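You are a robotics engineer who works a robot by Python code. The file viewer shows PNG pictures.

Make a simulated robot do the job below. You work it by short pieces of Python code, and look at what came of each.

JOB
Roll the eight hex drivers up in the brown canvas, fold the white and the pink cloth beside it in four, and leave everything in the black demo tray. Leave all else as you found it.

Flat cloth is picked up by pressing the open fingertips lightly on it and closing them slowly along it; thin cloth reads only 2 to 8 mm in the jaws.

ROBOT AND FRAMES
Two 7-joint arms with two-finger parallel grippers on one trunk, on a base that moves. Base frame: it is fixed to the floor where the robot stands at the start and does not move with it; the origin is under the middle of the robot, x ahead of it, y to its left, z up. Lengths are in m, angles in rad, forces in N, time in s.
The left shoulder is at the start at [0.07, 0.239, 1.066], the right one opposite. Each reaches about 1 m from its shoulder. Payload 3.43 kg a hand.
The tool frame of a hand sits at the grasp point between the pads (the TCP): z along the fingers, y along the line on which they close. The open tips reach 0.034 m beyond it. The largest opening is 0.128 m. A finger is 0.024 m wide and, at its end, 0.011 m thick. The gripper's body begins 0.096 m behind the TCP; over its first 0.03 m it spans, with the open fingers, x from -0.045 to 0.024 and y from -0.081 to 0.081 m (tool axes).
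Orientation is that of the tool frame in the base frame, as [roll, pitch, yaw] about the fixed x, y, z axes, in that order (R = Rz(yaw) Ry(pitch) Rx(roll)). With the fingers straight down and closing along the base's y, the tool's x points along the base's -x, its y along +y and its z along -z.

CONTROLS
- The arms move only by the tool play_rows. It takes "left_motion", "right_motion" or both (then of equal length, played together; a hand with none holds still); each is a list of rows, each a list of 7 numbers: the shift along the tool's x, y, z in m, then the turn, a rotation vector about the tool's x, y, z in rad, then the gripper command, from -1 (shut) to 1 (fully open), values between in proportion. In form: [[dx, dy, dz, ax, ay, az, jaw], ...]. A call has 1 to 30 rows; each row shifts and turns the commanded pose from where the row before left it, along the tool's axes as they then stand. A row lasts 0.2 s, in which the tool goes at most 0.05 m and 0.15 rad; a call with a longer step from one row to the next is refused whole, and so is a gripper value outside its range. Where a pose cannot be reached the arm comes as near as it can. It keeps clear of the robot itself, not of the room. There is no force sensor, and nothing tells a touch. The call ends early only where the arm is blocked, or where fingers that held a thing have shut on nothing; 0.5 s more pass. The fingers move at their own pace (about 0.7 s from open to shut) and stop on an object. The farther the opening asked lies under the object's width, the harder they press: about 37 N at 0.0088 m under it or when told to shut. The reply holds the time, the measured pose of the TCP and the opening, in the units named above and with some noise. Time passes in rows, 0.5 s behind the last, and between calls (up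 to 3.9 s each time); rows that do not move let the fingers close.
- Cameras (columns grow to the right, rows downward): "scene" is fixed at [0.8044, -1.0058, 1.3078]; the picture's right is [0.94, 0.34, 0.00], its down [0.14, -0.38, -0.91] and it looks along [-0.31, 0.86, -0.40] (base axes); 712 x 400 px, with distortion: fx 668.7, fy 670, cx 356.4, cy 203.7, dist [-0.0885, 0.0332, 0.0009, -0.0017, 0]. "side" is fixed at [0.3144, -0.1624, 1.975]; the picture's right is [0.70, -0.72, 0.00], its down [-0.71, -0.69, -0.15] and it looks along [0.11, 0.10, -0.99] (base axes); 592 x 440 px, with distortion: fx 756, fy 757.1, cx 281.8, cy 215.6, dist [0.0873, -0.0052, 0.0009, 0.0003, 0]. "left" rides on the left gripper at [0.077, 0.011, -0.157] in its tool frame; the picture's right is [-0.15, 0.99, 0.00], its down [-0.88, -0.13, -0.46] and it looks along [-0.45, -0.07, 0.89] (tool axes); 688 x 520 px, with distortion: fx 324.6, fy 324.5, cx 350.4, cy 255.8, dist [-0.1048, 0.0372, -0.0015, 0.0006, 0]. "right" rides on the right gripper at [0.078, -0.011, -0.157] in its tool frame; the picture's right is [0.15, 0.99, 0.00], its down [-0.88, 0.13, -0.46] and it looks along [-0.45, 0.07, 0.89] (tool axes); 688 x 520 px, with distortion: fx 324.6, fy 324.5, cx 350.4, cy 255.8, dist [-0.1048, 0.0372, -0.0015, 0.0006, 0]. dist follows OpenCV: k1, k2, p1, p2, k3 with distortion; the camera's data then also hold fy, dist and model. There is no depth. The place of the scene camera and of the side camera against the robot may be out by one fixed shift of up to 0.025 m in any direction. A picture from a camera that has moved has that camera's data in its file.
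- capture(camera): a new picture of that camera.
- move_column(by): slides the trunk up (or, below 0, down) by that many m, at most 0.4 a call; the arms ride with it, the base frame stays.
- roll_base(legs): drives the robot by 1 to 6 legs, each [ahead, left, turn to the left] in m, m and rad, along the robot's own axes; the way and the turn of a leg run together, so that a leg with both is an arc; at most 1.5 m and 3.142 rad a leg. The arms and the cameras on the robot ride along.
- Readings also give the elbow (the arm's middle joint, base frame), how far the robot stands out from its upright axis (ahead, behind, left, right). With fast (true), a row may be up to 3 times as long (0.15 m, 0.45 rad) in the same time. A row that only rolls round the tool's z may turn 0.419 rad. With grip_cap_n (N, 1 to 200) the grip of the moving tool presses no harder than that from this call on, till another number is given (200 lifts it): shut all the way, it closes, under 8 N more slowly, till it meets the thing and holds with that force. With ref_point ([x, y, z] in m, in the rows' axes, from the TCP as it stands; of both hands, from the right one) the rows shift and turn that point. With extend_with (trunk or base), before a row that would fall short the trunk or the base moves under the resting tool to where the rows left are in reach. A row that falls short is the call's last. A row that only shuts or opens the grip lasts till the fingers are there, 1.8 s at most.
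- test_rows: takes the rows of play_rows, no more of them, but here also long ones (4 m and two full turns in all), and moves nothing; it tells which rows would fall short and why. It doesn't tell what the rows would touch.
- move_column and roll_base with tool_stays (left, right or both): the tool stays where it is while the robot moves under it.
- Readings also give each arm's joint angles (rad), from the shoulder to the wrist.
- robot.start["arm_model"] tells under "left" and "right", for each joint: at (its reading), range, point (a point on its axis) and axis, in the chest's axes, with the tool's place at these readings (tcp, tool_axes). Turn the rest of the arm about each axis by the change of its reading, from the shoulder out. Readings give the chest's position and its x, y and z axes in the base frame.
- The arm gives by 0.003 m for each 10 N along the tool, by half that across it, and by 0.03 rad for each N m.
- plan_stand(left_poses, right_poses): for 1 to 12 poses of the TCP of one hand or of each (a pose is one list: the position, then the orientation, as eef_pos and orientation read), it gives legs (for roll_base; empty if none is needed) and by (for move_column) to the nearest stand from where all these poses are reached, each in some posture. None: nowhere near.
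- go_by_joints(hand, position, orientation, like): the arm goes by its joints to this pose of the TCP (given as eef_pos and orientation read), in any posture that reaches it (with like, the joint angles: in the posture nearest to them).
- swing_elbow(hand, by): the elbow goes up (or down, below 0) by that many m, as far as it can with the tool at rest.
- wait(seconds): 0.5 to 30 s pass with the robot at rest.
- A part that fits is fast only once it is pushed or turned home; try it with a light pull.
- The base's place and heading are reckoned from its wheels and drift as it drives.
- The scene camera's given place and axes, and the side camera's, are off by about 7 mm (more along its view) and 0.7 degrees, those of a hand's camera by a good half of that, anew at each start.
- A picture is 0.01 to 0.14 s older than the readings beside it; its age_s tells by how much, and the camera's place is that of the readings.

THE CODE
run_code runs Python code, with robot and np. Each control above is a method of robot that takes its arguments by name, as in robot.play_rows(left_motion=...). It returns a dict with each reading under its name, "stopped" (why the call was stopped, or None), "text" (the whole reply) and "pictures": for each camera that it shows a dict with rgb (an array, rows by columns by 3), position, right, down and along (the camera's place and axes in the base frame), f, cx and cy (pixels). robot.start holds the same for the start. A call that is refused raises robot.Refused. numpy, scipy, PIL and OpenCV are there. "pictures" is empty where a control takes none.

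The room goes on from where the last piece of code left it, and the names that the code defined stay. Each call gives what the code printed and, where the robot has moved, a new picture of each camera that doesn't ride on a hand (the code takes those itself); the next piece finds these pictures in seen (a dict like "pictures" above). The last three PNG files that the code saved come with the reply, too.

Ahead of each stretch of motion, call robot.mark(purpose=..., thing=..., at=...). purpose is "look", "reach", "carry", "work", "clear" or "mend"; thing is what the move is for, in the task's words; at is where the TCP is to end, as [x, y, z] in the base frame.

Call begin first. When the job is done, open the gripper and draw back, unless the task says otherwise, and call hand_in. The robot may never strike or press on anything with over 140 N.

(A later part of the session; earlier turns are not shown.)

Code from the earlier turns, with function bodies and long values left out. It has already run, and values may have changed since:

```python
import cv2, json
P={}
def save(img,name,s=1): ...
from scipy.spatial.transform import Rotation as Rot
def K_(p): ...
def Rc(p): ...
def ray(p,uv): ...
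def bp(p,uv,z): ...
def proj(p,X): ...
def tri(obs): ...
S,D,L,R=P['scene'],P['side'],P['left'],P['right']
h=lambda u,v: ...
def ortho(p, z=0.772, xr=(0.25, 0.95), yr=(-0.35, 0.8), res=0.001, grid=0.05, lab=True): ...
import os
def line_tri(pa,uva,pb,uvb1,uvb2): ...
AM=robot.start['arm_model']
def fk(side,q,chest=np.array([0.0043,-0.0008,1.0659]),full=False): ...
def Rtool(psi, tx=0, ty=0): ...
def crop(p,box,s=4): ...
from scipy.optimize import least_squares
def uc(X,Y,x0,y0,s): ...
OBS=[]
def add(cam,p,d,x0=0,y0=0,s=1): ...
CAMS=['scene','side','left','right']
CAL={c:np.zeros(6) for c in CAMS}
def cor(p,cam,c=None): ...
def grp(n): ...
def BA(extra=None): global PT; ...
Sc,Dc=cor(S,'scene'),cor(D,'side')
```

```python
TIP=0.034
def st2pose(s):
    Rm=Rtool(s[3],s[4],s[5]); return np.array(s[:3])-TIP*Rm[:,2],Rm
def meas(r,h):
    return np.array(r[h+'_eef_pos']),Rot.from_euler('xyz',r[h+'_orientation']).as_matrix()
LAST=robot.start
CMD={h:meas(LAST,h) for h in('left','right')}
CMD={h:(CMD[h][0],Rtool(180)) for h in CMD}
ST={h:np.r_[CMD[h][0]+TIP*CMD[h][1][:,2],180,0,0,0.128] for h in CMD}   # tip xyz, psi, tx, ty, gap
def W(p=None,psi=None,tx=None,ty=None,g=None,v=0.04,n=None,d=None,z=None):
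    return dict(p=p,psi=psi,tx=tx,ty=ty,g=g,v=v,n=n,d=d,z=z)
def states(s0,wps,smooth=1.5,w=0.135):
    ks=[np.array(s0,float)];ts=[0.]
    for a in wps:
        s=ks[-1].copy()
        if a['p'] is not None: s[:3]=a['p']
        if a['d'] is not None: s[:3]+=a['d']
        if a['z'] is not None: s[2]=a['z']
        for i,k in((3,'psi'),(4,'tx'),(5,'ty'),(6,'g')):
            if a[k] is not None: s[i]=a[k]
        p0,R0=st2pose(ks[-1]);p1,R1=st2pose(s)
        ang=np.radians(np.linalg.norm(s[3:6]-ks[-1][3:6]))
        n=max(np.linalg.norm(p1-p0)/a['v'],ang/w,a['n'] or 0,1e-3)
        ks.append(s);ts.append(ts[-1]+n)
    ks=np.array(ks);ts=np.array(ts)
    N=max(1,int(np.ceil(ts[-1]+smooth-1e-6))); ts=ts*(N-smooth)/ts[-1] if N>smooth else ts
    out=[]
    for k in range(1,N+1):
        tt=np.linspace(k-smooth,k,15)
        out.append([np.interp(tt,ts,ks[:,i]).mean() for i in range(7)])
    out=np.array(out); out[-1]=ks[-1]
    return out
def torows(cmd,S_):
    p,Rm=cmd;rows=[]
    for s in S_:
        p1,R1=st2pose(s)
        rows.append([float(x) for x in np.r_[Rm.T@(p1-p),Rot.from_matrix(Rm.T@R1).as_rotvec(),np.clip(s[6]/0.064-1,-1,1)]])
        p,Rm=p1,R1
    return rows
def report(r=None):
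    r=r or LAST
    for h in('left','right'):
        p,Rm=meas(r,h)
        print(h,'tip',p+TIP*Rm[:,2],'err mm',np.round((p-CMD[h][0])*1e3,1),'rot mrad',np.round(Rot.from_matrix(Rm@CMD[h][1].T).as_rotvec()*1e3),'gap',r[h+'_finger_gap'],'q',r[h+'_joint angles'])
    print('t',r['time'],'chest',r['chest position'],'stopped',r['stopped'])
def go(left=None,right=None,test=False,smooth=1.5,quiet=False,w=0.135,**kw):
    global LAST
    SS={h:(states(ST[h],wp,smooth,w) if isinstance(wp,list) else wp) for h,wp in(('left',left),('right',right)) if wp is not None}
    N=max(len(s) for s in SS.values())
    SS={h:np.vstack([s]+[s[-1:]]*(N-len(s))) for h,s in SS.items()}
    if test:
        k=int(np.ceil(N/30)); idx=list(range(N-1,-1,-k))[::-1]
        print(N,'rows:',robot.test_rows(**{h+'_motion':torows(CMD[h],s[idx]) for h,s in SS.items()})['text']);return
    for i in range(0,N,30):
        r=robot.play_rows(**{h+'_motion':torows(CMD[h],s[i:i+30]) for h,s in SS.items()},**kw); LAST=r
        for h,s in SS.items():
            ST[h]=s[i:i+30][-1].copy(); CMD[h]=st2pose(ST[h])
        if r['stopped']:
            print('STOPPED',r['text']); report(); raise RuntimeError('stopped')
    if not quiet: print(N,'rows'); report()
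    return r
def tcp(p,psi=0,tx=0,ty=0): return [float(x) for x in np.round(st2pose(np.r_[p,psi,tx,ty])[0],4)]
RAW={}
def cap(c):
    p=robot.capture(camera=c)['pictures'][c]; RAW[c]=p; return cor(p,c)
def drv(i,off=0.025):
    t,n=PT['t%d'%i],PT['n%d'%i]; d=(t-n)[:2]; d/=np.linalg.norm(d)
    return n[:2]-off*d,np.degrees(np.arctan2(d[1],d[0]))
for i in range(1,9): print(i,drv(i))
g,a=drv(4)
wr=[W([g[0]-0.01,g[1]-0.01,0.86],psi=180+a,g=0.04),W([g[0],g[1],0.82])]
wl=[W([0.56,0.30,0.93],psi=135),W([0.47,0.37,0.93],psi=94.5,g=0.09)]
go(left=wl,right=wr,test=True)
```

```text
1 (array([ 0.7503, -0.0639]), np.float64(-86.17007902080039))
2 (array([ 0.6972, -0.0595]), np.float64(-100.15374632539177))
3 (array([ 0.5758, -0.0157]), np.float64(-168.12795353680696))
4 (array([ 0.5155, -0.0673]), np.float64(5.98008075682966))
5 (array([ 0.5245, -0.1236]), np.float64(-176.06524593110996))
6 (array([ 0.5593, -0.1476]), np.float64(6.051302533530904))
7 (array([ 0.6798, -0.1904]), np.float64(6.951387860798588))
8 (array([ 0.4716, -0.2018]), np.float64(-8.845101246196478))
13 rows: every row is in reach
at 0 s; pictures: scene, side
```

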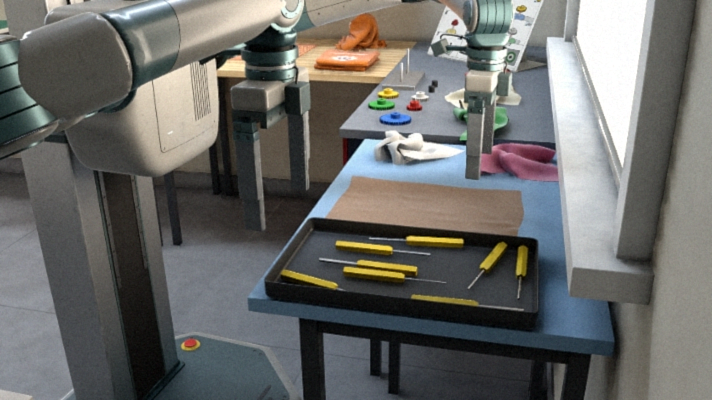

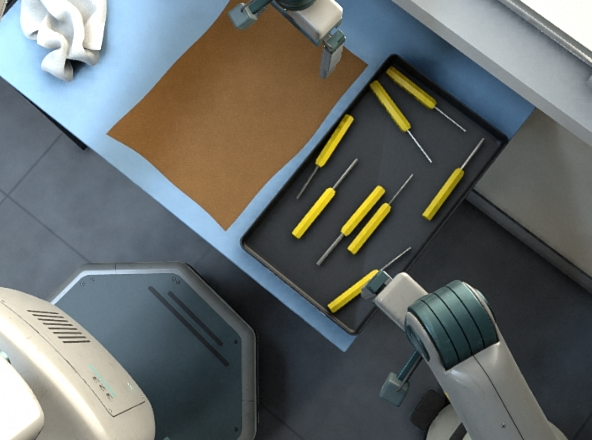

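```python
robot.mark(purpose='reach',thing='first hex driver',at=tcp([g[0],g[1],0.772]))
go(left=wl,right=wr)
R1=cap('right');R1r=RAW['right'];L1=cap('left');L1r=RAW['left']
def overlay(p,pts,s=2,names=None):
    im=cv2.resize(p['rgb'],None,fx=s,fy=s,interpolation=cv2.INTER_CUBIC)
    for k,v in (pts.items() if isinstance(pts,dict) else enumerate(pts)):
        u=proj(p,v)
        if u[0]>-100:
            c=(int((u[0]+.5)*s),int((u[1]+.5)*s)); cv2.circle(im,c,2,(255,0,0),-1); cv2.putText(im,str(k),(c[0]+6,c[1]-4),0,0.45,(255,0,0),1)
    return im
save(overlay(R1,PT),'a.png');save(overlay(L1,PT),'b.png')
```

```text
13 rows
left tip [0.4695 0.3707 0.9311] err mm [-0.5  0.6  1.1] rot mrad [3. 1. 2.] gap 0.0888 q [2.002, 1.173, -1.691, 2.121, 1.854, -1.723, -0.532]
right tip [ 0.5146 -0.0664  0.8214] err mm [-0.9  1.   1.4] rot mrad [-2. -0.  0.] gap 0.0399 q [1.689, 0.464, -1.641, 2.004, -1.487, 1.511, -1.714]
t 4.0 chest [0.0039, 0.0012, 1.0659] stopped None
at 4 s; pictures: scene, side, a.png, b.png
```

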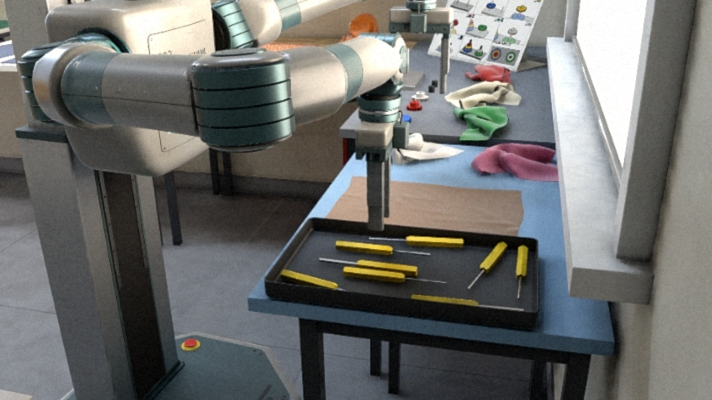

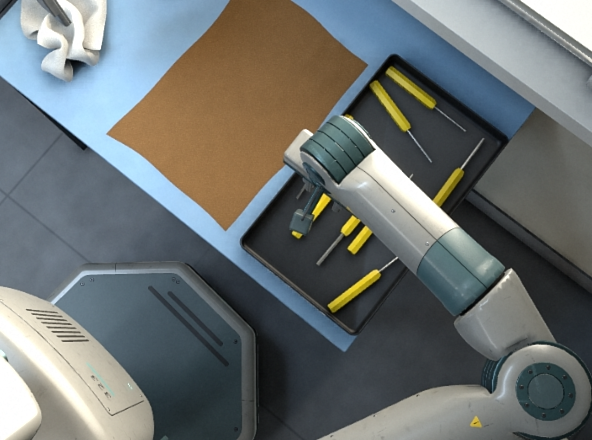

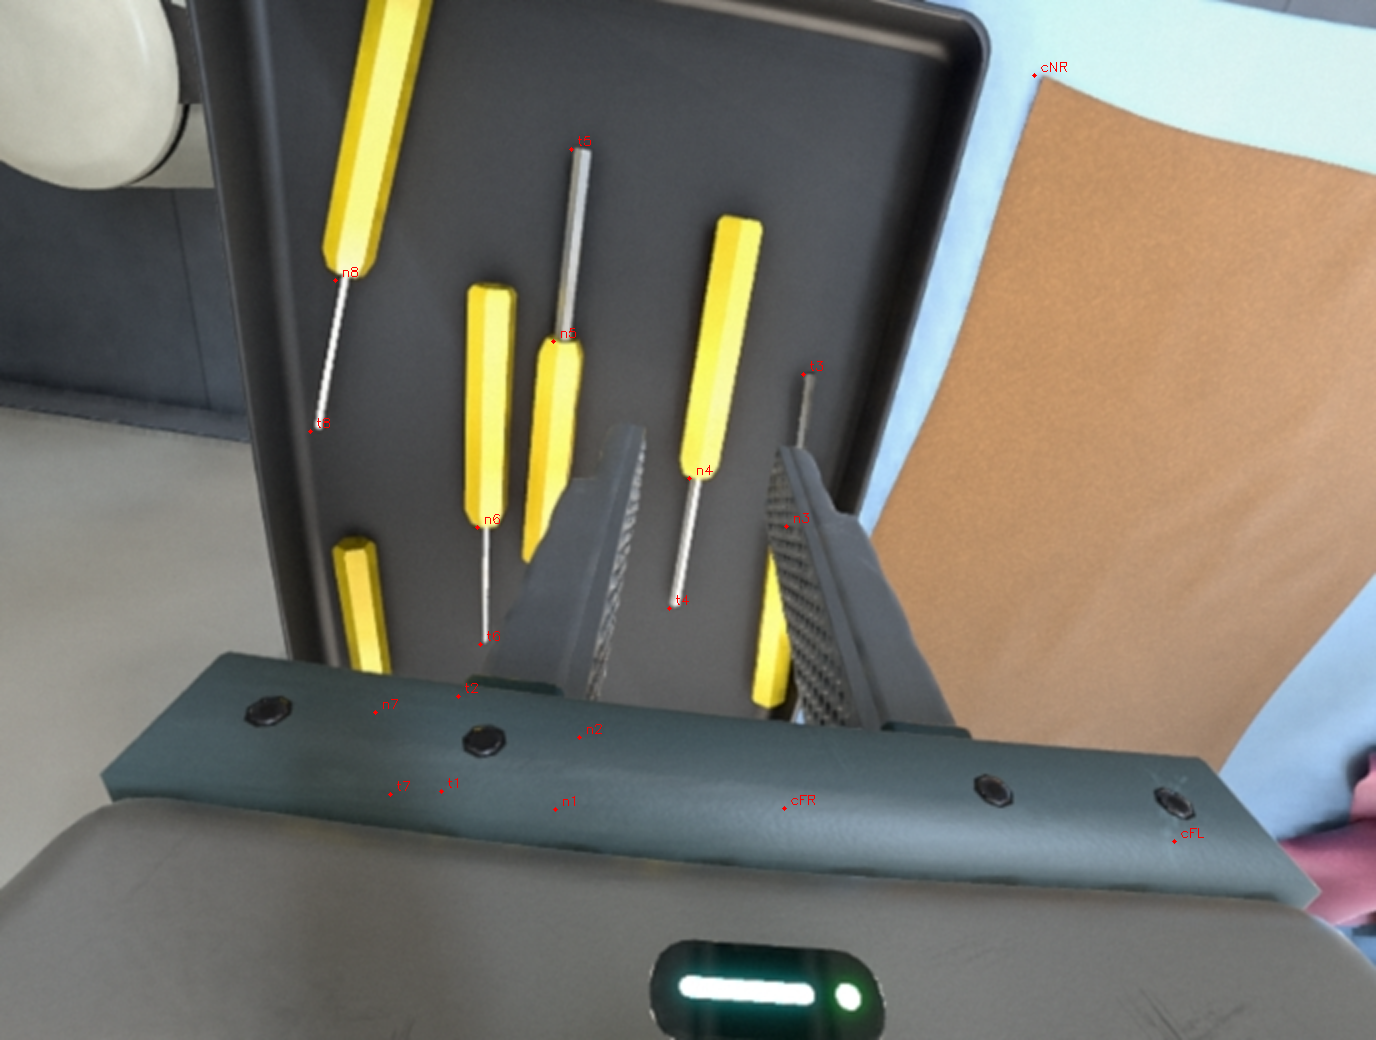

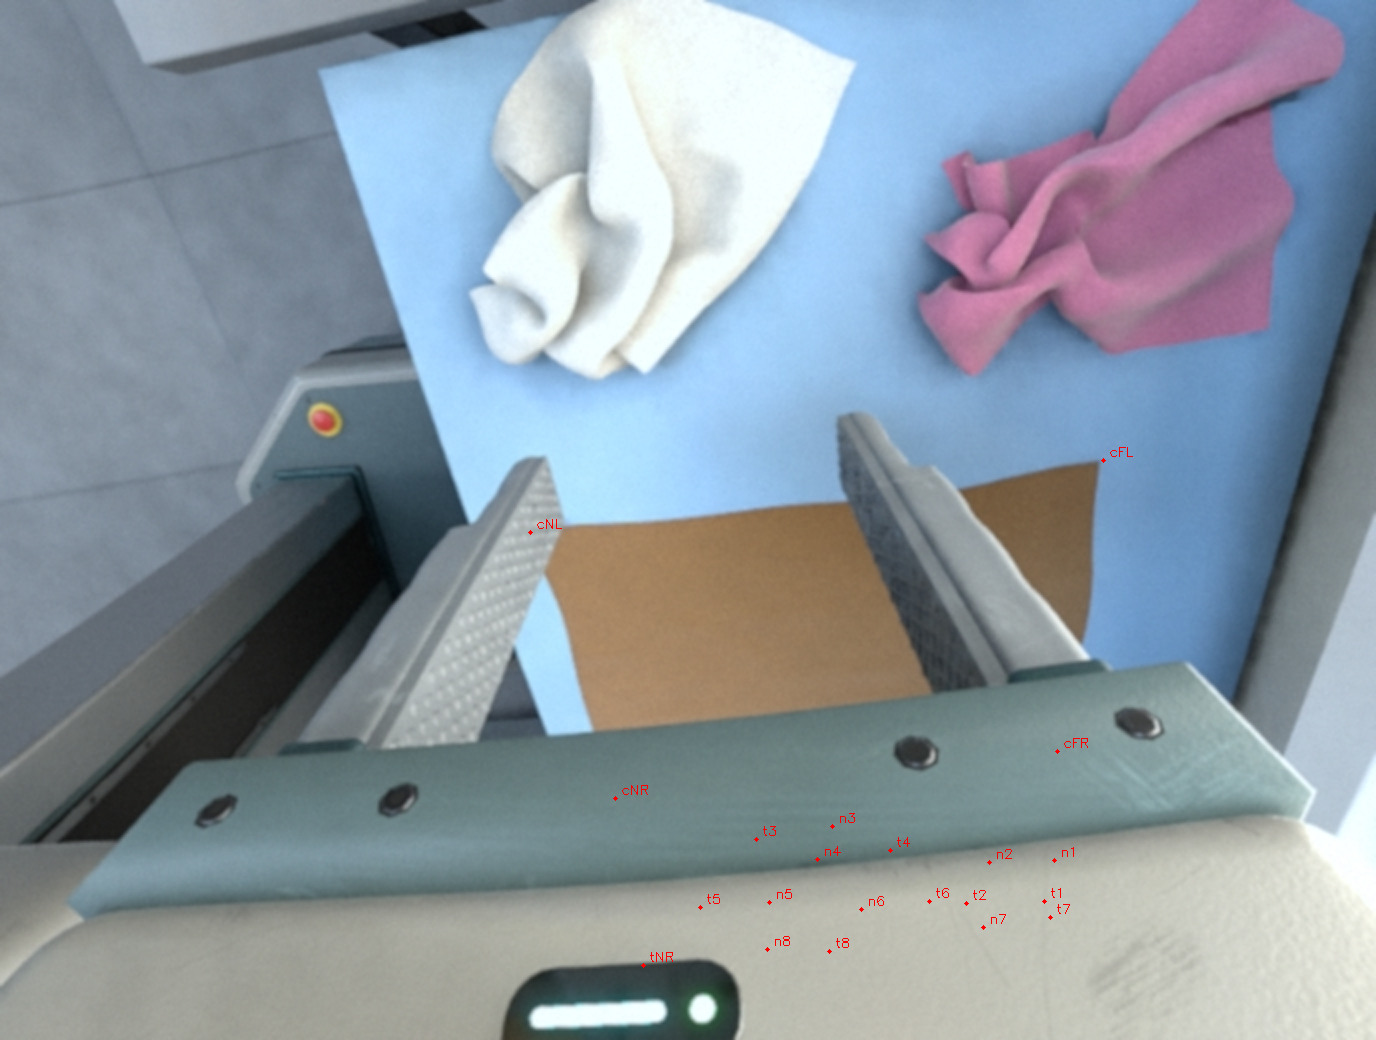

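```python
add('right',R1r,dict(t8=(318,430),n8=(346,278),t5=(583,150),n5=(565,340),t6=(486,643),n6=(487,527),n4=(697,479),t4=(675,607),t3=(809,375),cNR=(1043,75)),0,0,2)
add('left',L1r,dict(cFL=(1099,461),tNL=(319,70),wA=(855,62),pA=(1268,329)),0,0,2)
add('left',L,dict(pA=(871,437)),0,0,1.5)
add('scene',S,dict(tNL=(727,279),wA=(928,301)),0,0,2)
def toolpts(h,gap):
    return np.array([[sx*0.012,sy*gap/2,0.034] for sx in(1,-1) for sy in(-1,1)])
for h,p in(('right',R1r),('left',L1r)):
    pos,Rm=meas(LAST,h); print(h,(proj(p,pos+toolpts(h,LAST[h+'_finger_gap'])@Rm.T)+.5)*2)
BA()
for k,v in PT.items(): print(k,v)
save(crop(R1r,(270,190,440,300),7),'a.png');save(crop(L1r,(230,190,470,300),5),'b.png')
```

```text
right [[641.5106 415.8775]
 [768.5345 433.9093]
 [633.5813 485.7471]
 [754.4376 502.0535]]
left [[558.8944 444.3076]
 [842.6679 404.4564]
 [576.4648 511.7073]
 [846.5102 475.7318]]
cost 34.15007615187439 z [0.7737 0.7636] sd [0.0022 0.0025] shift [ 0.0078 -0.0065 -0.0125]
{'scene': array([ 0.0055,  0.0184, -0.0093, -0.0019, -0.0007, -0.0121]), 'side': array([ 0.0089,  0.0001,  0.0091, -0.003 ,  0.0028,  0.0008]), 'left': array([-0.0002, -0.0007, -0.0011, -0.0025, -0.0023,  0.0063]), 'right': array([-0.0041, -0.0029, -0.0007, -0.0023,  0.0002,  0.0006])}
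res right cFL [-1.7036  0.6637]
res left n2 [2.1891 0.0782]
res scene cFL [-1.3626 -0.1745]
cFL [0.7086 0.29   0.7636]
cFR [0.7314 0.0381 0.7636]
cNL [0.3497 0.2625 0.7634]
cNR [0.3714 0.0105 0.7636]
n1 [ 0.7524 -0.0898  0.7737]
n2 [ 0.6926 -0.0852  0.7738]
n3 [ 0.5499 -0.0215  0.7738]
n4 [ 0.5392 -0.0656  0.7737]
n5 [ 0.4976 -0.1266  0.774 ]
n6 [ 0.5832 -0.1464  0.7734]
n7 [ 0.7047 -0.1893  0.7741]
n8 [ 0.4943 -0.2082  0.7736]
pA [0.7911 0.3676 0.7663]
t1 [ 0.7566 -0.1529  0.7735]
t2 [ 0.6815 -0.148   0.7735]
t3 [ 0.4874 -0.0352  0.7735]
t4 [ 0.6023 -0.0593  0.7737]
t5 [ 0.4338 -0.1315  0.7736]
t6 [ 0.6459 -0.1402  0.7733]
t7 [ 0.7681 -0.1814  0.7737]
t8 [ 0.5565 -0.218   0.7737]
tNL [0.2891 0.5199 0.7586]
tNR [ 0.3665 -0.2565  0.7612]
wA [0.5497 0.5037 0.7626]
at 4 s; pictures: a.png, b.png
```

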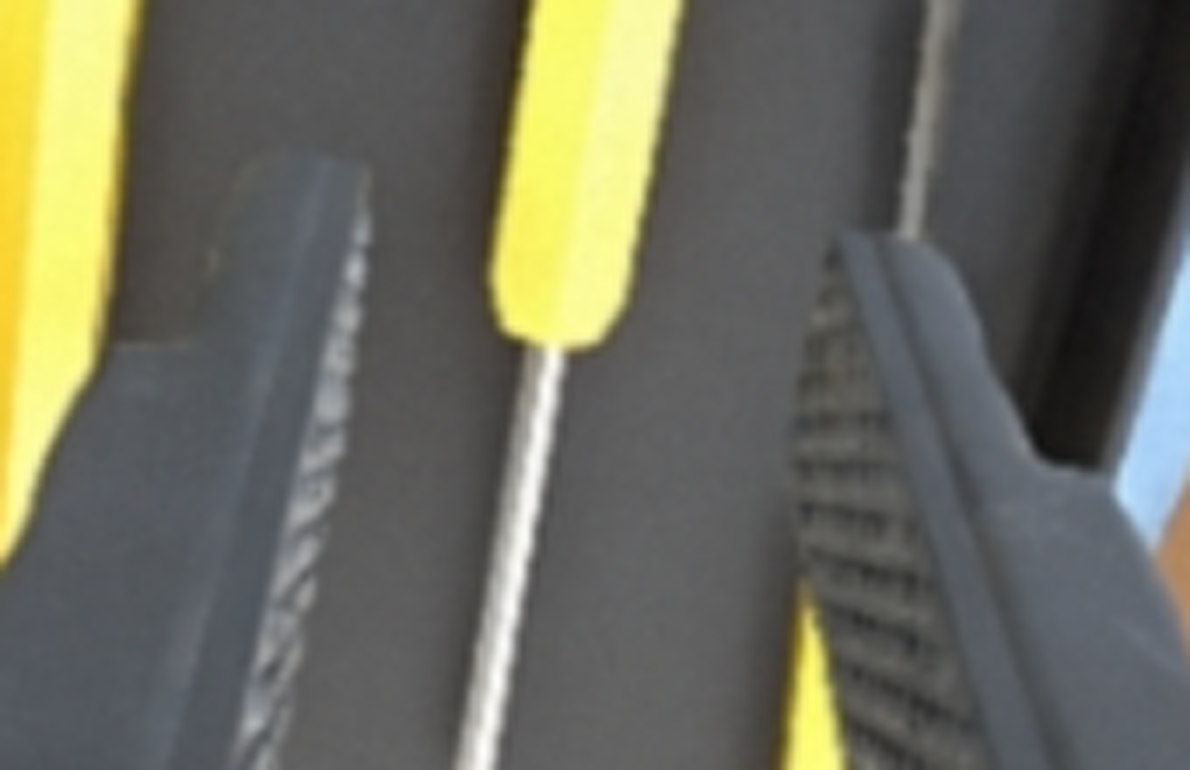

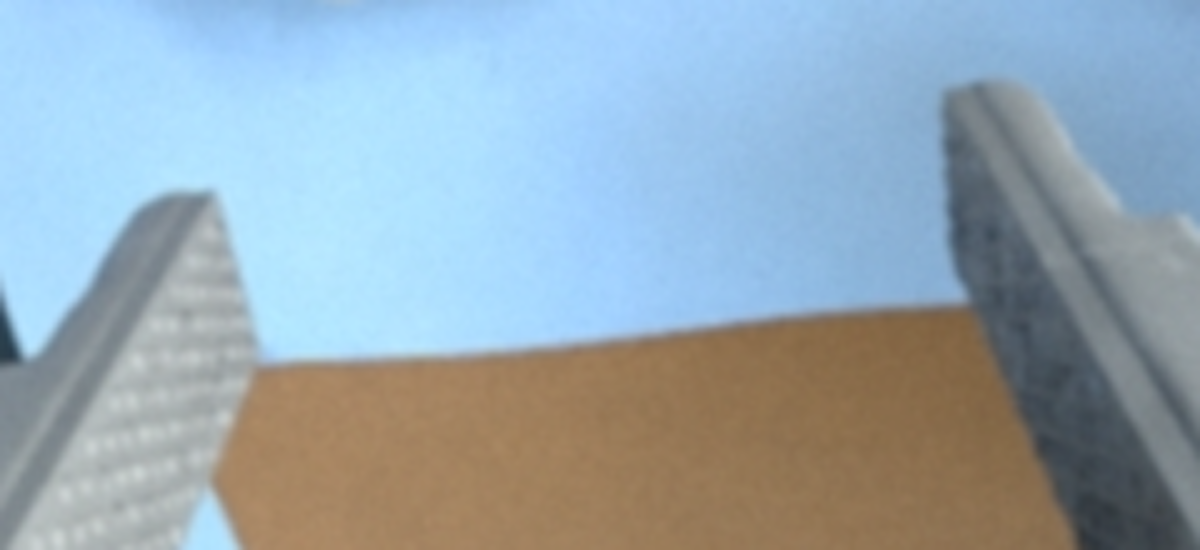

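```python
FO=[]
for h,p,uvs in(('right',R1r,{0:uc(371,168,270,190,7),1:uc(840,232,270,190,7),3:uc(797,490,270,190,7)}),('left',L1r,{0:uc(214,191,230,190,5),2:uc(259,352,230,190,5),1:uc(944,92,230,190,5),3:uc(957,280,230,190,5)})):
    pos,Rm=meas(LAST,h); X=pos+toolpts(h,LAST[h+'_finger_gap'])@Rm.T
    FO.append((h,p,X[list(uvs)],np.array(list(uvs.values()))))
def ex(cs,X,zs):
    return np.concatenate([((proj(cor(p,h,cs[h]),Xf)-uv)/1.2).ravel() for h,p,Xf,uv in FO])
BA(ex)
print(ex(CAL,None,None)*1.2)
for k,v in PT.items(): print(k,v)
# handle width check
R1=cor(R1r,'right')
save(ortho(R1,z=0.773,xr=(0.38,0.68),yr=(-0.27,0.05),res=0.0003,grid=0.02),'a.png')
```

```text
cost 44.43468685984705 z [0.7679 0.7579] sd [0.0015 0.0016] shift [ 0.0091 -0.0049 -0.0175]
{'scene': array([ 0.0074,  0.0228, -0.006 , -0.0016, -0.0002, -0.0121]), 'side': array([ 0.0086, -0.0013,  0.0145, -0.0025,  0.0032,  0.0013]), 'left': array([ 0.0028, -0.0038,  0.0052, -0.0014,  0.0012,  0.0091]), 'right': array([-0.0028, -0.0042,  0.0048, -0.0032, -0.0001,  0.001 ])}
res right cFL [-1.7661  0.4177]
res left n2 [2.0841 0.1103]
res scene cFL [-1.8675 -0.1904]
[ 1.4982  0.5692 -0.4941  0.6755 -1.867  -1.6336  0.7713 -1.0302  0.7875  1.0885  0.4521 -0.2733 -0.3734 -1.5306]
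cFL [0.7084 0.2909 0.758 ]
cFR [0.7319 0.0401 0.7579]
cNL [0.3503 0.2642 0.7578]
cNR [0.3721 0.0122 0.758 ]
n1 [ 0.7533 -0.088   0.7679]
n2 [ 0.6934 -0.0834  0.768 ]
n3 [ 0.5508 -0.0197  0.768 ]
n4 [ 0.54   -0.0638  0.7679]
n5 [ 0.4985 -0.1249  0.7682]
n6 [ 0.5841 -0.1447  0.7676]
n7 [ 0.7056 -0.1877  0.7684]
n8 [ 0.4952 -0.2066  0.7678]
pA [0.7902 0.3679 0.7605]
t1 [ 0.7576 -0.1512  0.7678]
t2 [ 0.6824 -0.1463  0.7677]
t3 [ 0.4883 -0.0334  0.7676]
t4 [ 0.6031 -0.0575  0.7679]
t5 [ 0.4347 -0.1298  0.7678]
t6 [ 0.6468 -0.1385  0.7676]
t7 [ 0.7691 -0.1797  0.768 ]
t8 [ 0.5574 -0.2164  0.768 ]
tNL [0.291  0.519  0.7535]
tNR [ 0.3673 -0.2549  0.7555]
wA [0.5506 0.5029 0.7575]
at 4 s; pictures: a.png
```

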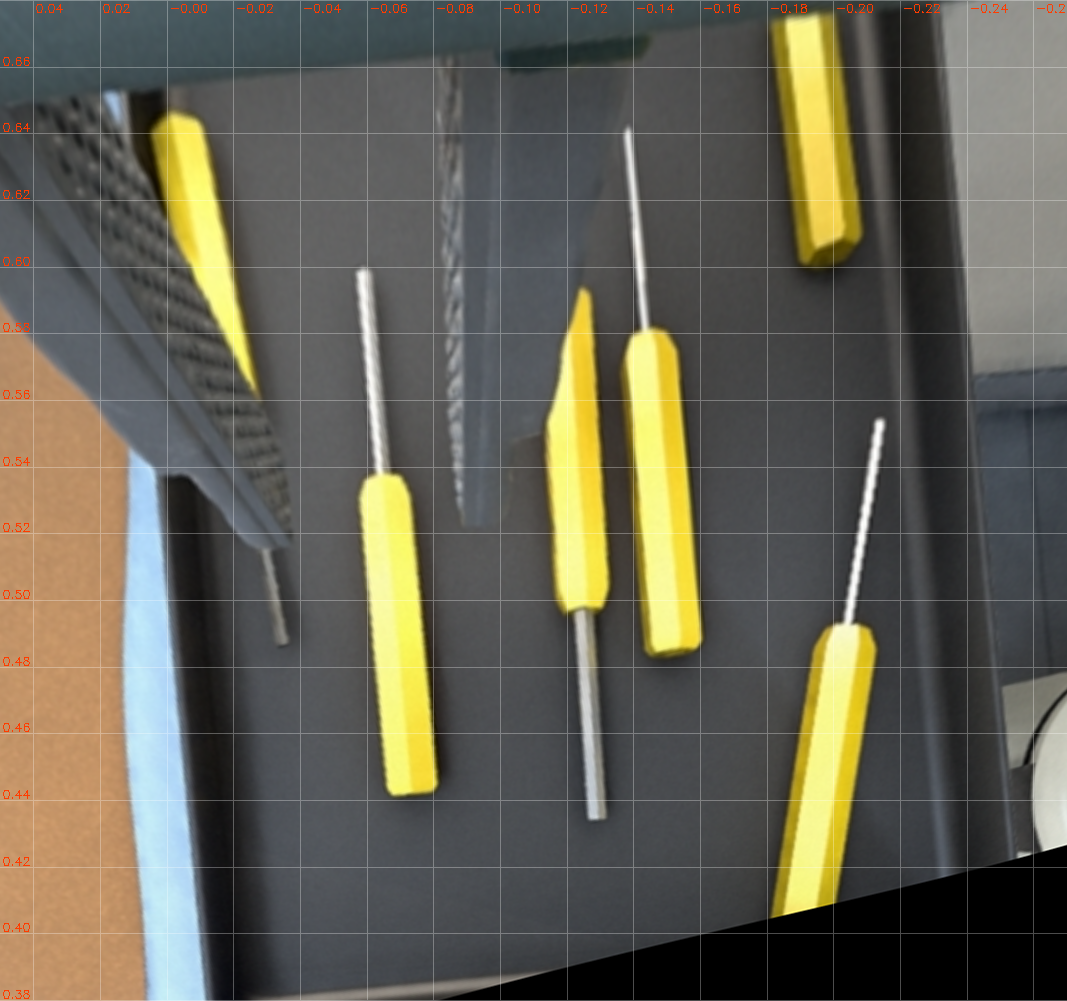

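```python
g,a=drv(4); print(g,a)
go(right=[W([g[0],g[1]-0.001,0.785],psi=180+a,g=0.034),W(z=0.764,v=0.012)])
R2=cap('right');R2r=RAW['right'];S2=cap('scene')
save(overlay(R2,PT),'a.png');save(crop(S2,(300,190,460,300),7),'b.png')
```

```text
[ 0.5152 -0.0663] 5.7559189539691475
5 rows
left tip [0.469  0.371  0.9309] err mm [-1.   0.9  0.9] rot mrad [3. 1. 2.] gap 0.0888 q [2.002, 1.175, -1.689, 2.124, 1.854, -1.723, -0.532]
right tip [ 0.5141 -0.0667  0.7658] err mm [-1.1  0.7  1.8] rot mrad [-4. -0.  4.] gap 0.035 q [1.602, 0.461, -1.691, 2.004, -1.593, 1.464, -1.703]
t 5.5 chest [0.004, 0.0012, 1.0659] stopped None
at 5 s; pictures: scene, side, a.png, b.png
```

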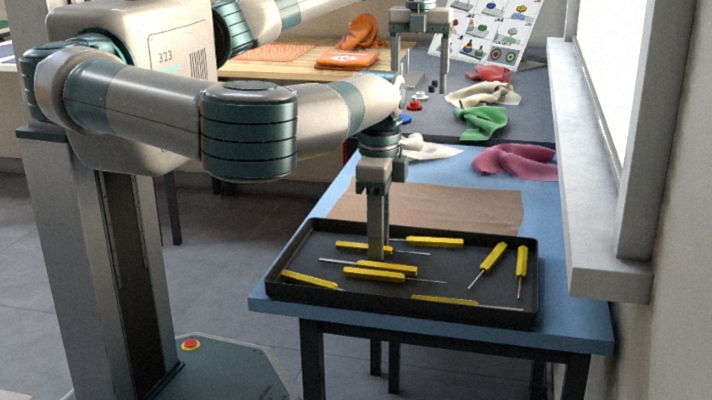

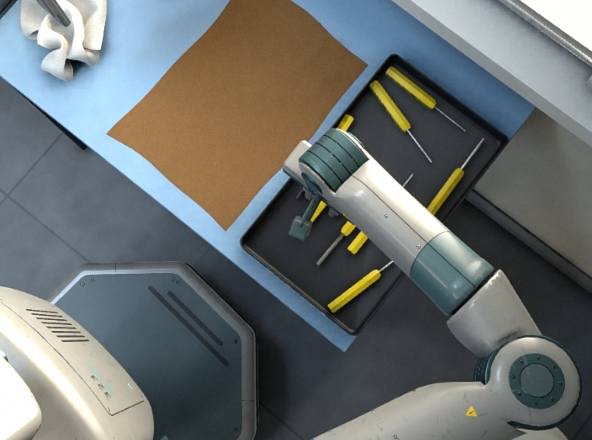

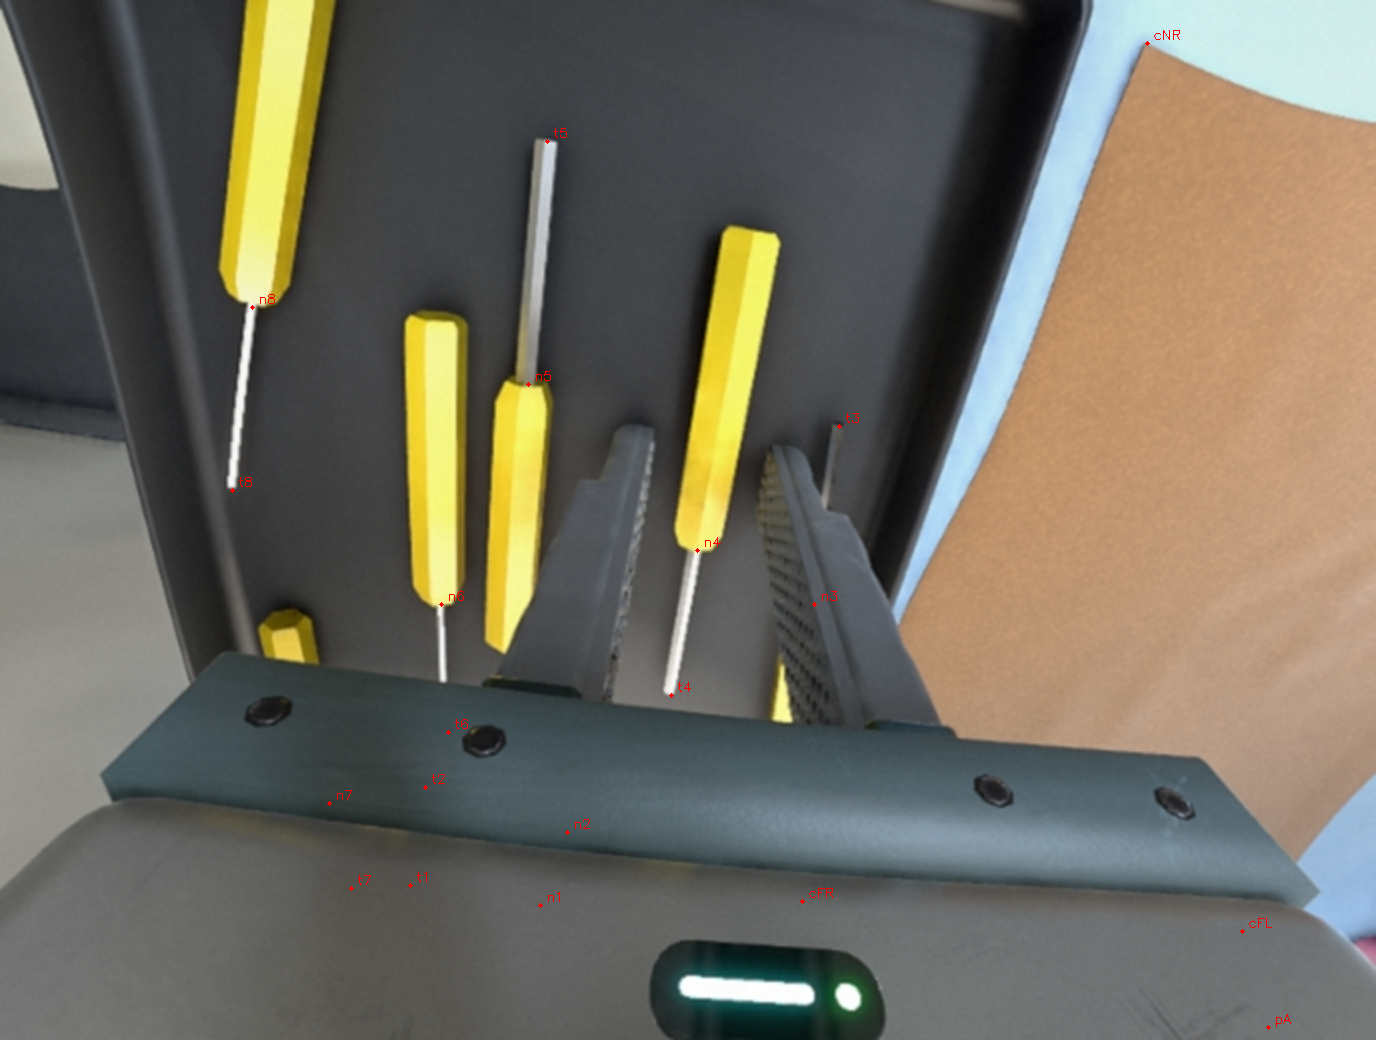

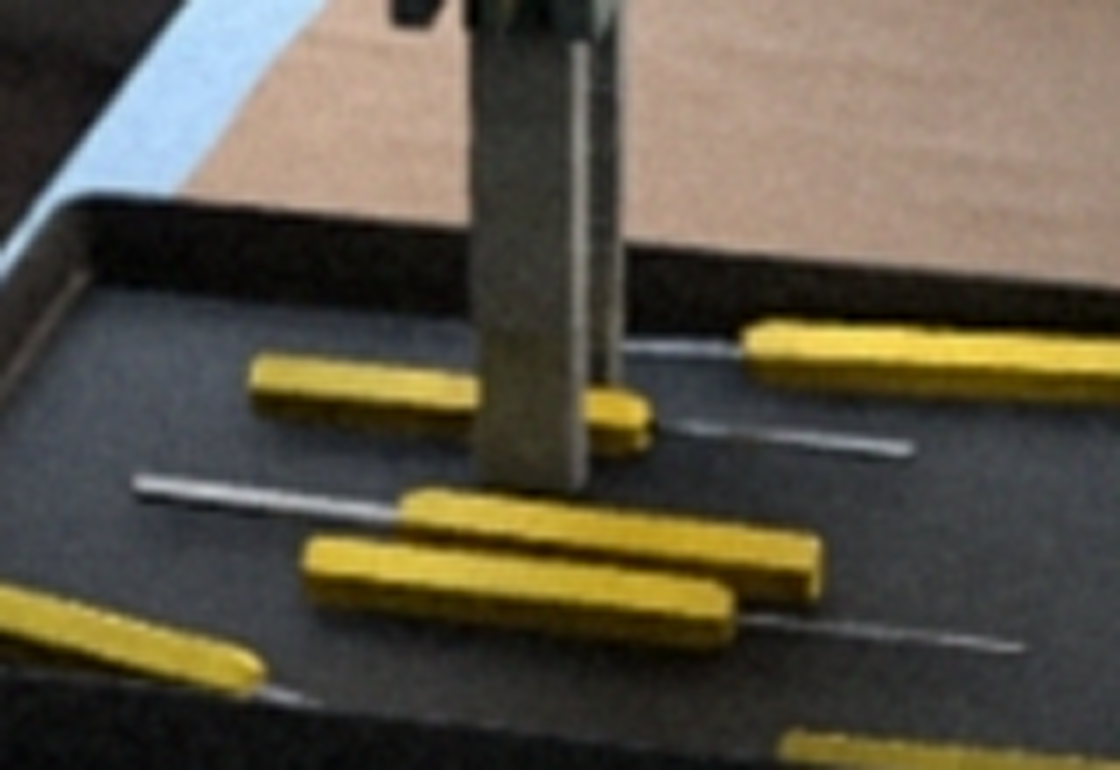

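```python
def rebias(h,b):
    ST[h][:3]+=b; CMD[h]=st2pose(ST[h])
rebias('right',np.array([-1.0,0.8,1.5])*1e-3); rebias('left',np.array([-0.7,0.7,1.0])*1e-3)
ZG=0.7655
CA=4.5; U=np.array([np.cos(np.radians(CA)),np.sin(np.radians(CA)),0]); V=np.array([-U[1],U[0],0]); O=np.array([0.3613,0.134,0])
def cv_(s,t,z): return O+s*U+t*V+np.array([0,0,z])
def grip(h,g=0.008,**kw):
    r=go(**{h:[W(g=g,n=1)]},smooth=0,quiet=True,**kw); print('gap',r[h+'_finger_gap']); return r[h+'_finger_gap']
def carry(s,z,psi,t=0):
    tgt=cv_(s,t,z); robot.mark(purpose='carry',thing='hex driver onto the canvas',at=tcp(tgt))
    go(right=[W(z=0.825,v=0.03),W(cv_(s,t,0.822),psi=psi,tx=0,ty=0),W(z=z+0.012,v=0.03),W(z=z,v=0.012)])
grip('right')
carry(0.125,0.7645,90+CA)
R3=cap('right');save(overlay(R3,[cv_(0.125,0,0.769),cv_(0,0,.76),cv_(0.15,0.125,.76),cv_(0.15,-0.125,.76)]),'a.png');save(crop(cap('scene'),(330,130,530,260),6),'b.png')
```

```text
gap 0.0158
18 rows
left tip [0.469 0.371 0.931] err mm [-0.3  0.2 -0. ] rot mrad [3. 1. 2.] gap 0.0888 q [2.002, 1.173, -1.689, 2.124, 1.855, -1.723, -0.529]
right tip [0.4856 0.1437 0.764 ] err mm [-0.4 -0.  -0.5] rot mrad [-2. -4.  6.] gap 0.0158 q [1.649, -0.038, -1.738, 1.688, -1.518, 1.393, 0.061]
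t 10.0 chest [0.0041, 0.0023, 1.0656] stopped None
at 10 s; pictures: scene, side, a.png, b.png
```

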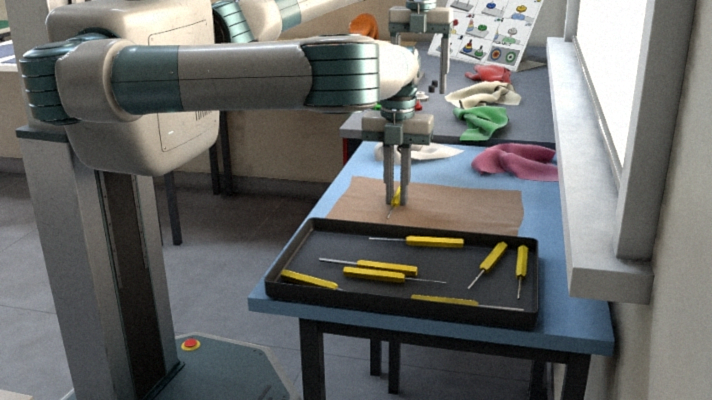

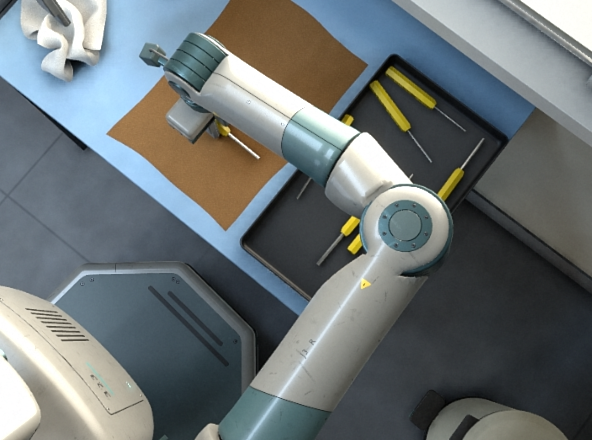

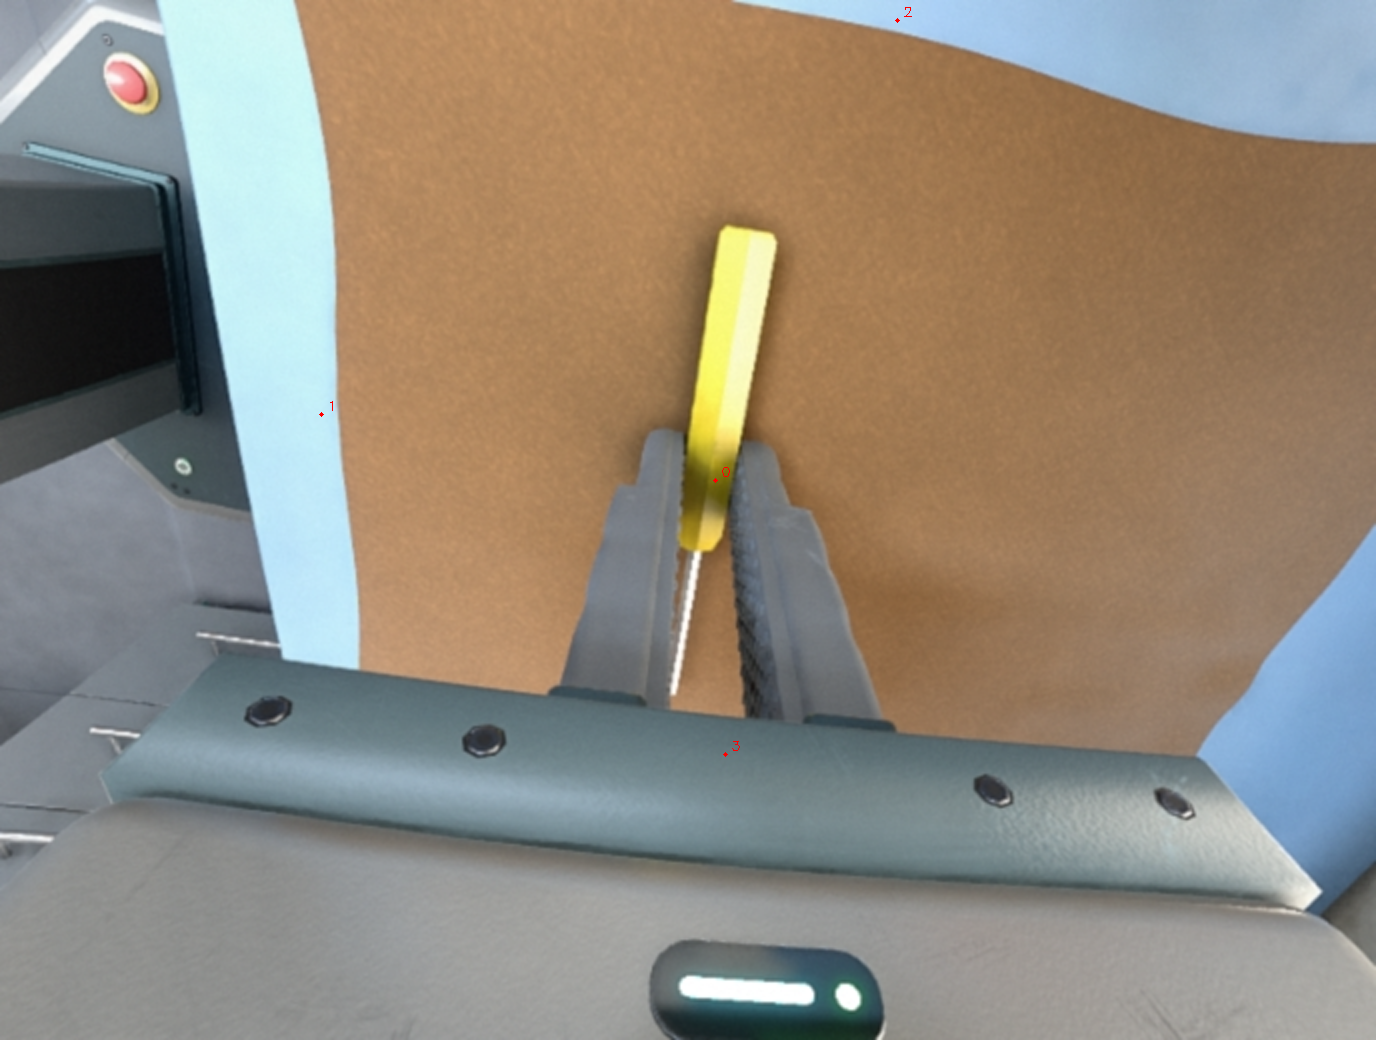

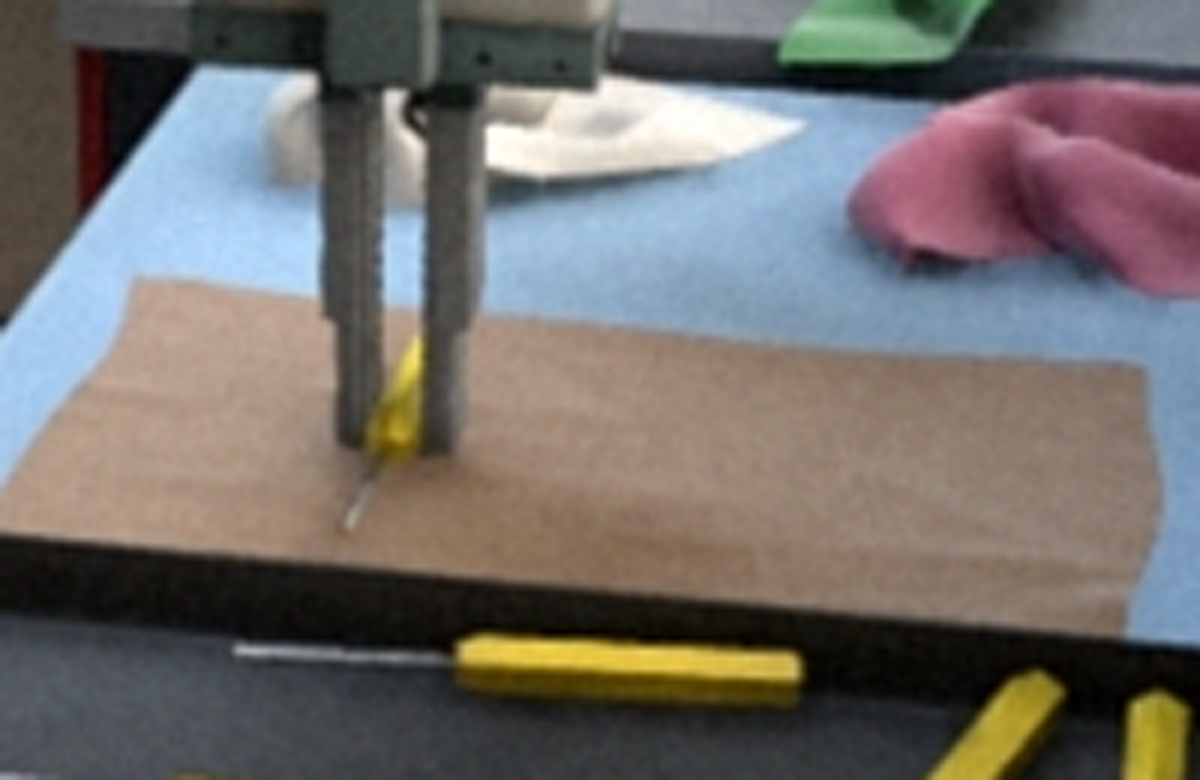

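```python
add('right',R2r,dict(t8=(233,489),n8=(252,306),t5=(546,140),n5=(527,383),n6=(441,605),n4=(697,550),t4=(670,694),t3=(837,425),cNR=(1147,44)),0,0,2)
BA(ex)
def fetch(i,psi,gap=0.03,side=(0,0),off=0.025,rel=0.021,zend=ZG,ty=0,zt=0.83):
    g,a=drv(i,off); g=g+np.array(side)
    robot.mark(purpose='clear',thing='hex driver on the canvas',at=tcp(np.r_[ST['right'][:2],zt]))
    go(right=[W(g=rel,n=2)],smooth=0,quiet=True)
    robot.mark(purpose='reach',thing='next hex driver',at=tcp([g[0],g[1],ZG],psi,0,ty))
    ax=Rtool(psi,0,ty)[:,2]; T=np.r_[g,ZG]
    wp=[W(z=zt-0.005,v=0.035),W(T-ax*(zt-ZG)/-ax[2],psi=psi,ty=ty,g=gap),W(T-ax*max(0.016,zend-ZG),v=0.03)]
    if zend<ZG+0.015: wp.append(W(T-ax*(zend-ZG),v=0.01))
    go(right=wp)
g,a=drv(5);print(g,a)
fetch(5,a+360,gap=0.023,side=(0,0.003))
R4=cap('right');save(overlay(R4,PT),'a.png')
```

```text
cost 46.71965965266271 z [0.7678 0.7576] sd [0.0015 0.0016] shift [ 0.0092 -0.0051 -0.0169]
{'scene': array([ 0.0075,  0.0224, -0.0067, -0.0012, -0.    , -0.0122]), 'side': array([ 0.0088, -0.0013,  0.0139, -0.0024,  0.0033,  0.0012]), 'left': array([ 0.0029, -0.0038,  0.0052, -0.0017,  0.0015,  0.0095]), 'right': array([-0.0025, -0.004 ,  0.0047, -0.0038,  0.0009,  0.0012])}
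res right cFL [-1.4758  0.5135]
res left n2 [2.0063 0.0888]
res scene cFL [-1.8874 -0.1778]
[ 0.5234 -0.1234] -175.67258914341915
19 rows
left tip [0.469  0.3708 0.931 ] err mm [-0.3  0.  -0. ] rot mrad [3. 1. 2.] gap 0.0888 q [2.002, 1.175, -1.689, 2.122, 1.855, -1.724, -0.532]
right tip [ 0.5229 -0.1206  0.7649] err mm [-0.5 -0.2 -0.6] rot mrad [-0. -0.  0.] gap 0.0215 q [1.606, 0.586, -1.698, 2.032, -1.597, 1.459, -1.772]
t 15.0 chest [0.004, 0.001, 1.0652] stopped None
at 15 s; pictures: scene, side, a.png
```

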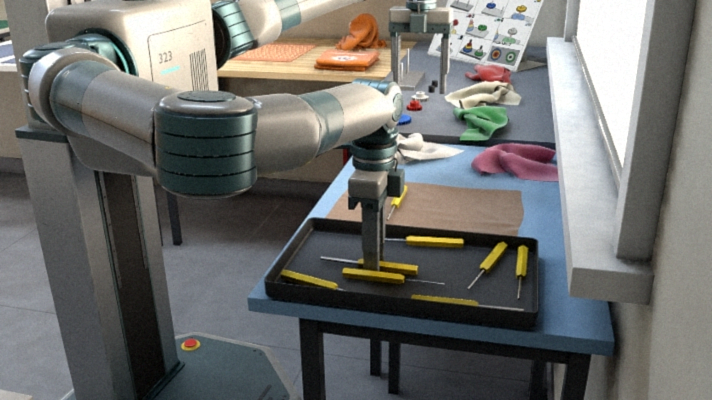

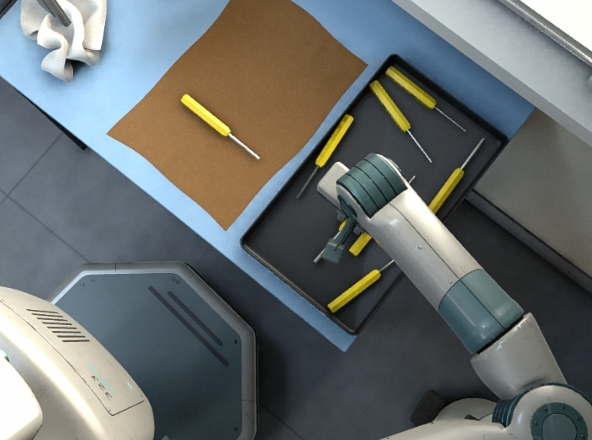

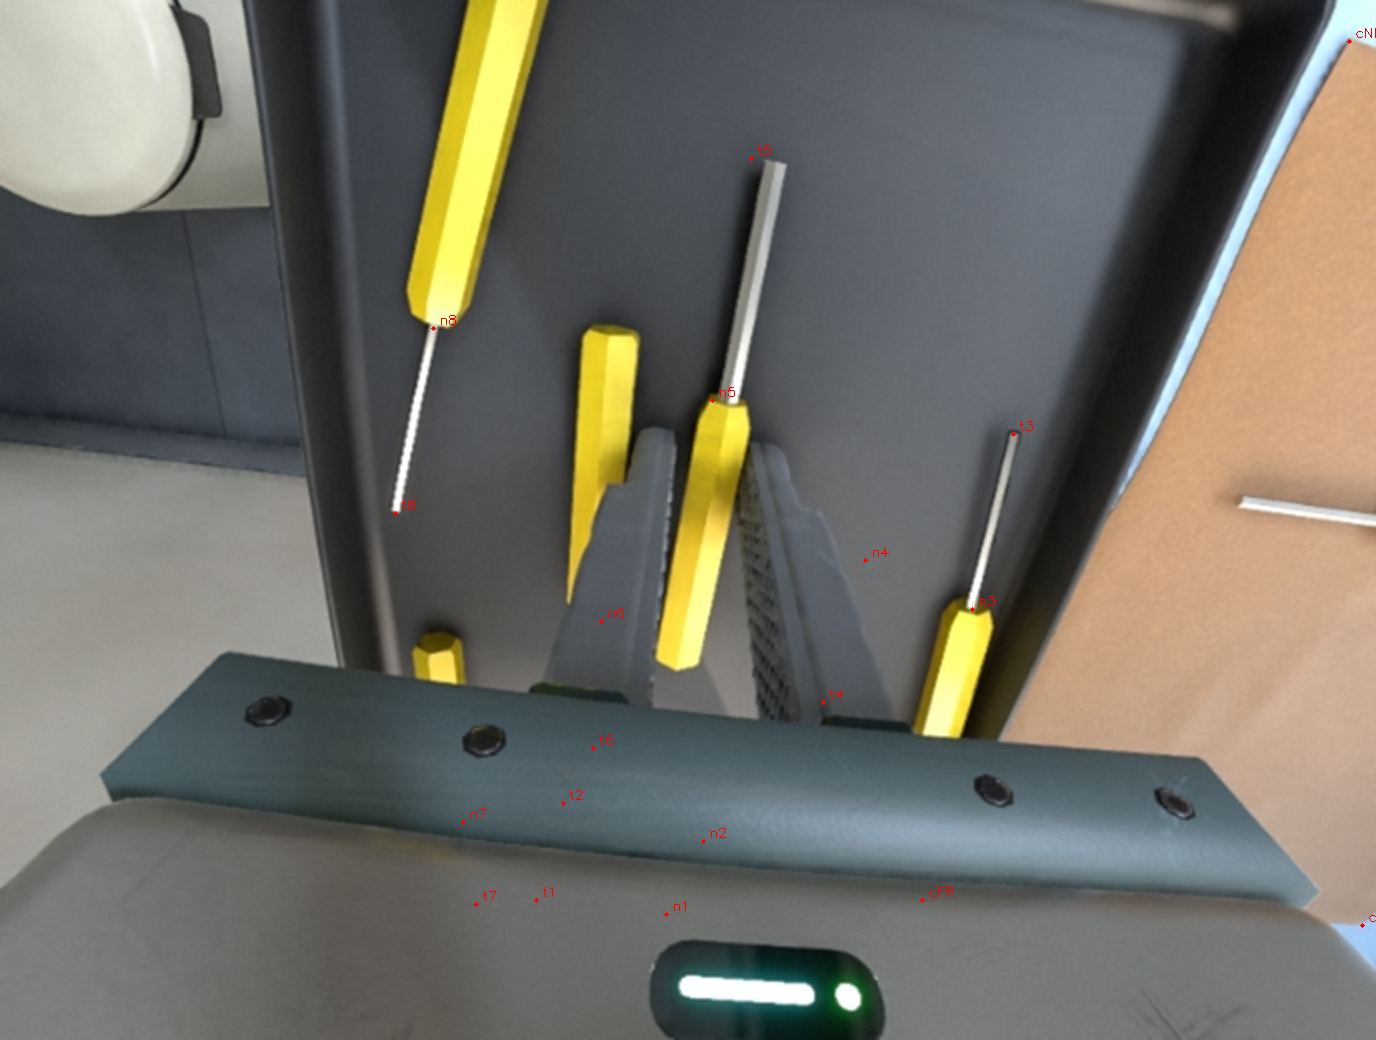

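```python
R4r=RAW['right']
grip('right')
carry(0.1745,0.7645,90+CA)
R5=cap('right');save(overlay(R5,[cv_(0.125,0,0.769),cv_(0.1745,0,0.769)]),'a.png')
R1=cor(R1r,'right');R2=cor(R2r,'right');R4=cor(R4r,'right');L0=cor(L,'left');R0=cor(R,'right');Dc=cor(D,'side');Sc=cor(S,'scene')
save(np.hstack([ortho(p,z=0.79,xr=(0.36,0.80),yr=(-0.05,0.05),res=0.0004,grid=0.02) for p in(R0,R1,R2,R4,L0,Dc)]),'b.png')
```

```text
gap 0.0162
18 rows
left tip [0.4689 0.3711 0.931 ] err mm [-0.4  0.3 -0. ] rot mrad [3. 1. 2.] gap 0.0888 q [2.004, 1.173, -1.689, 2.124, 1.855, -1.724, -0.529]
right tip [0.5353 0.1481 0.7637] err mm [ 0.1  0.3 -0.8] rot mrad [2. 4. 2.] gap 0.0158 q [1.632, -0.047, -1.728, 1.524, -1.503, 1.412, -0.091]
t 19.6 chest [0.0042, 0.0024, 1.0655] stopped None
at 20 s; pictures: scene, side, a.png, b.png
```

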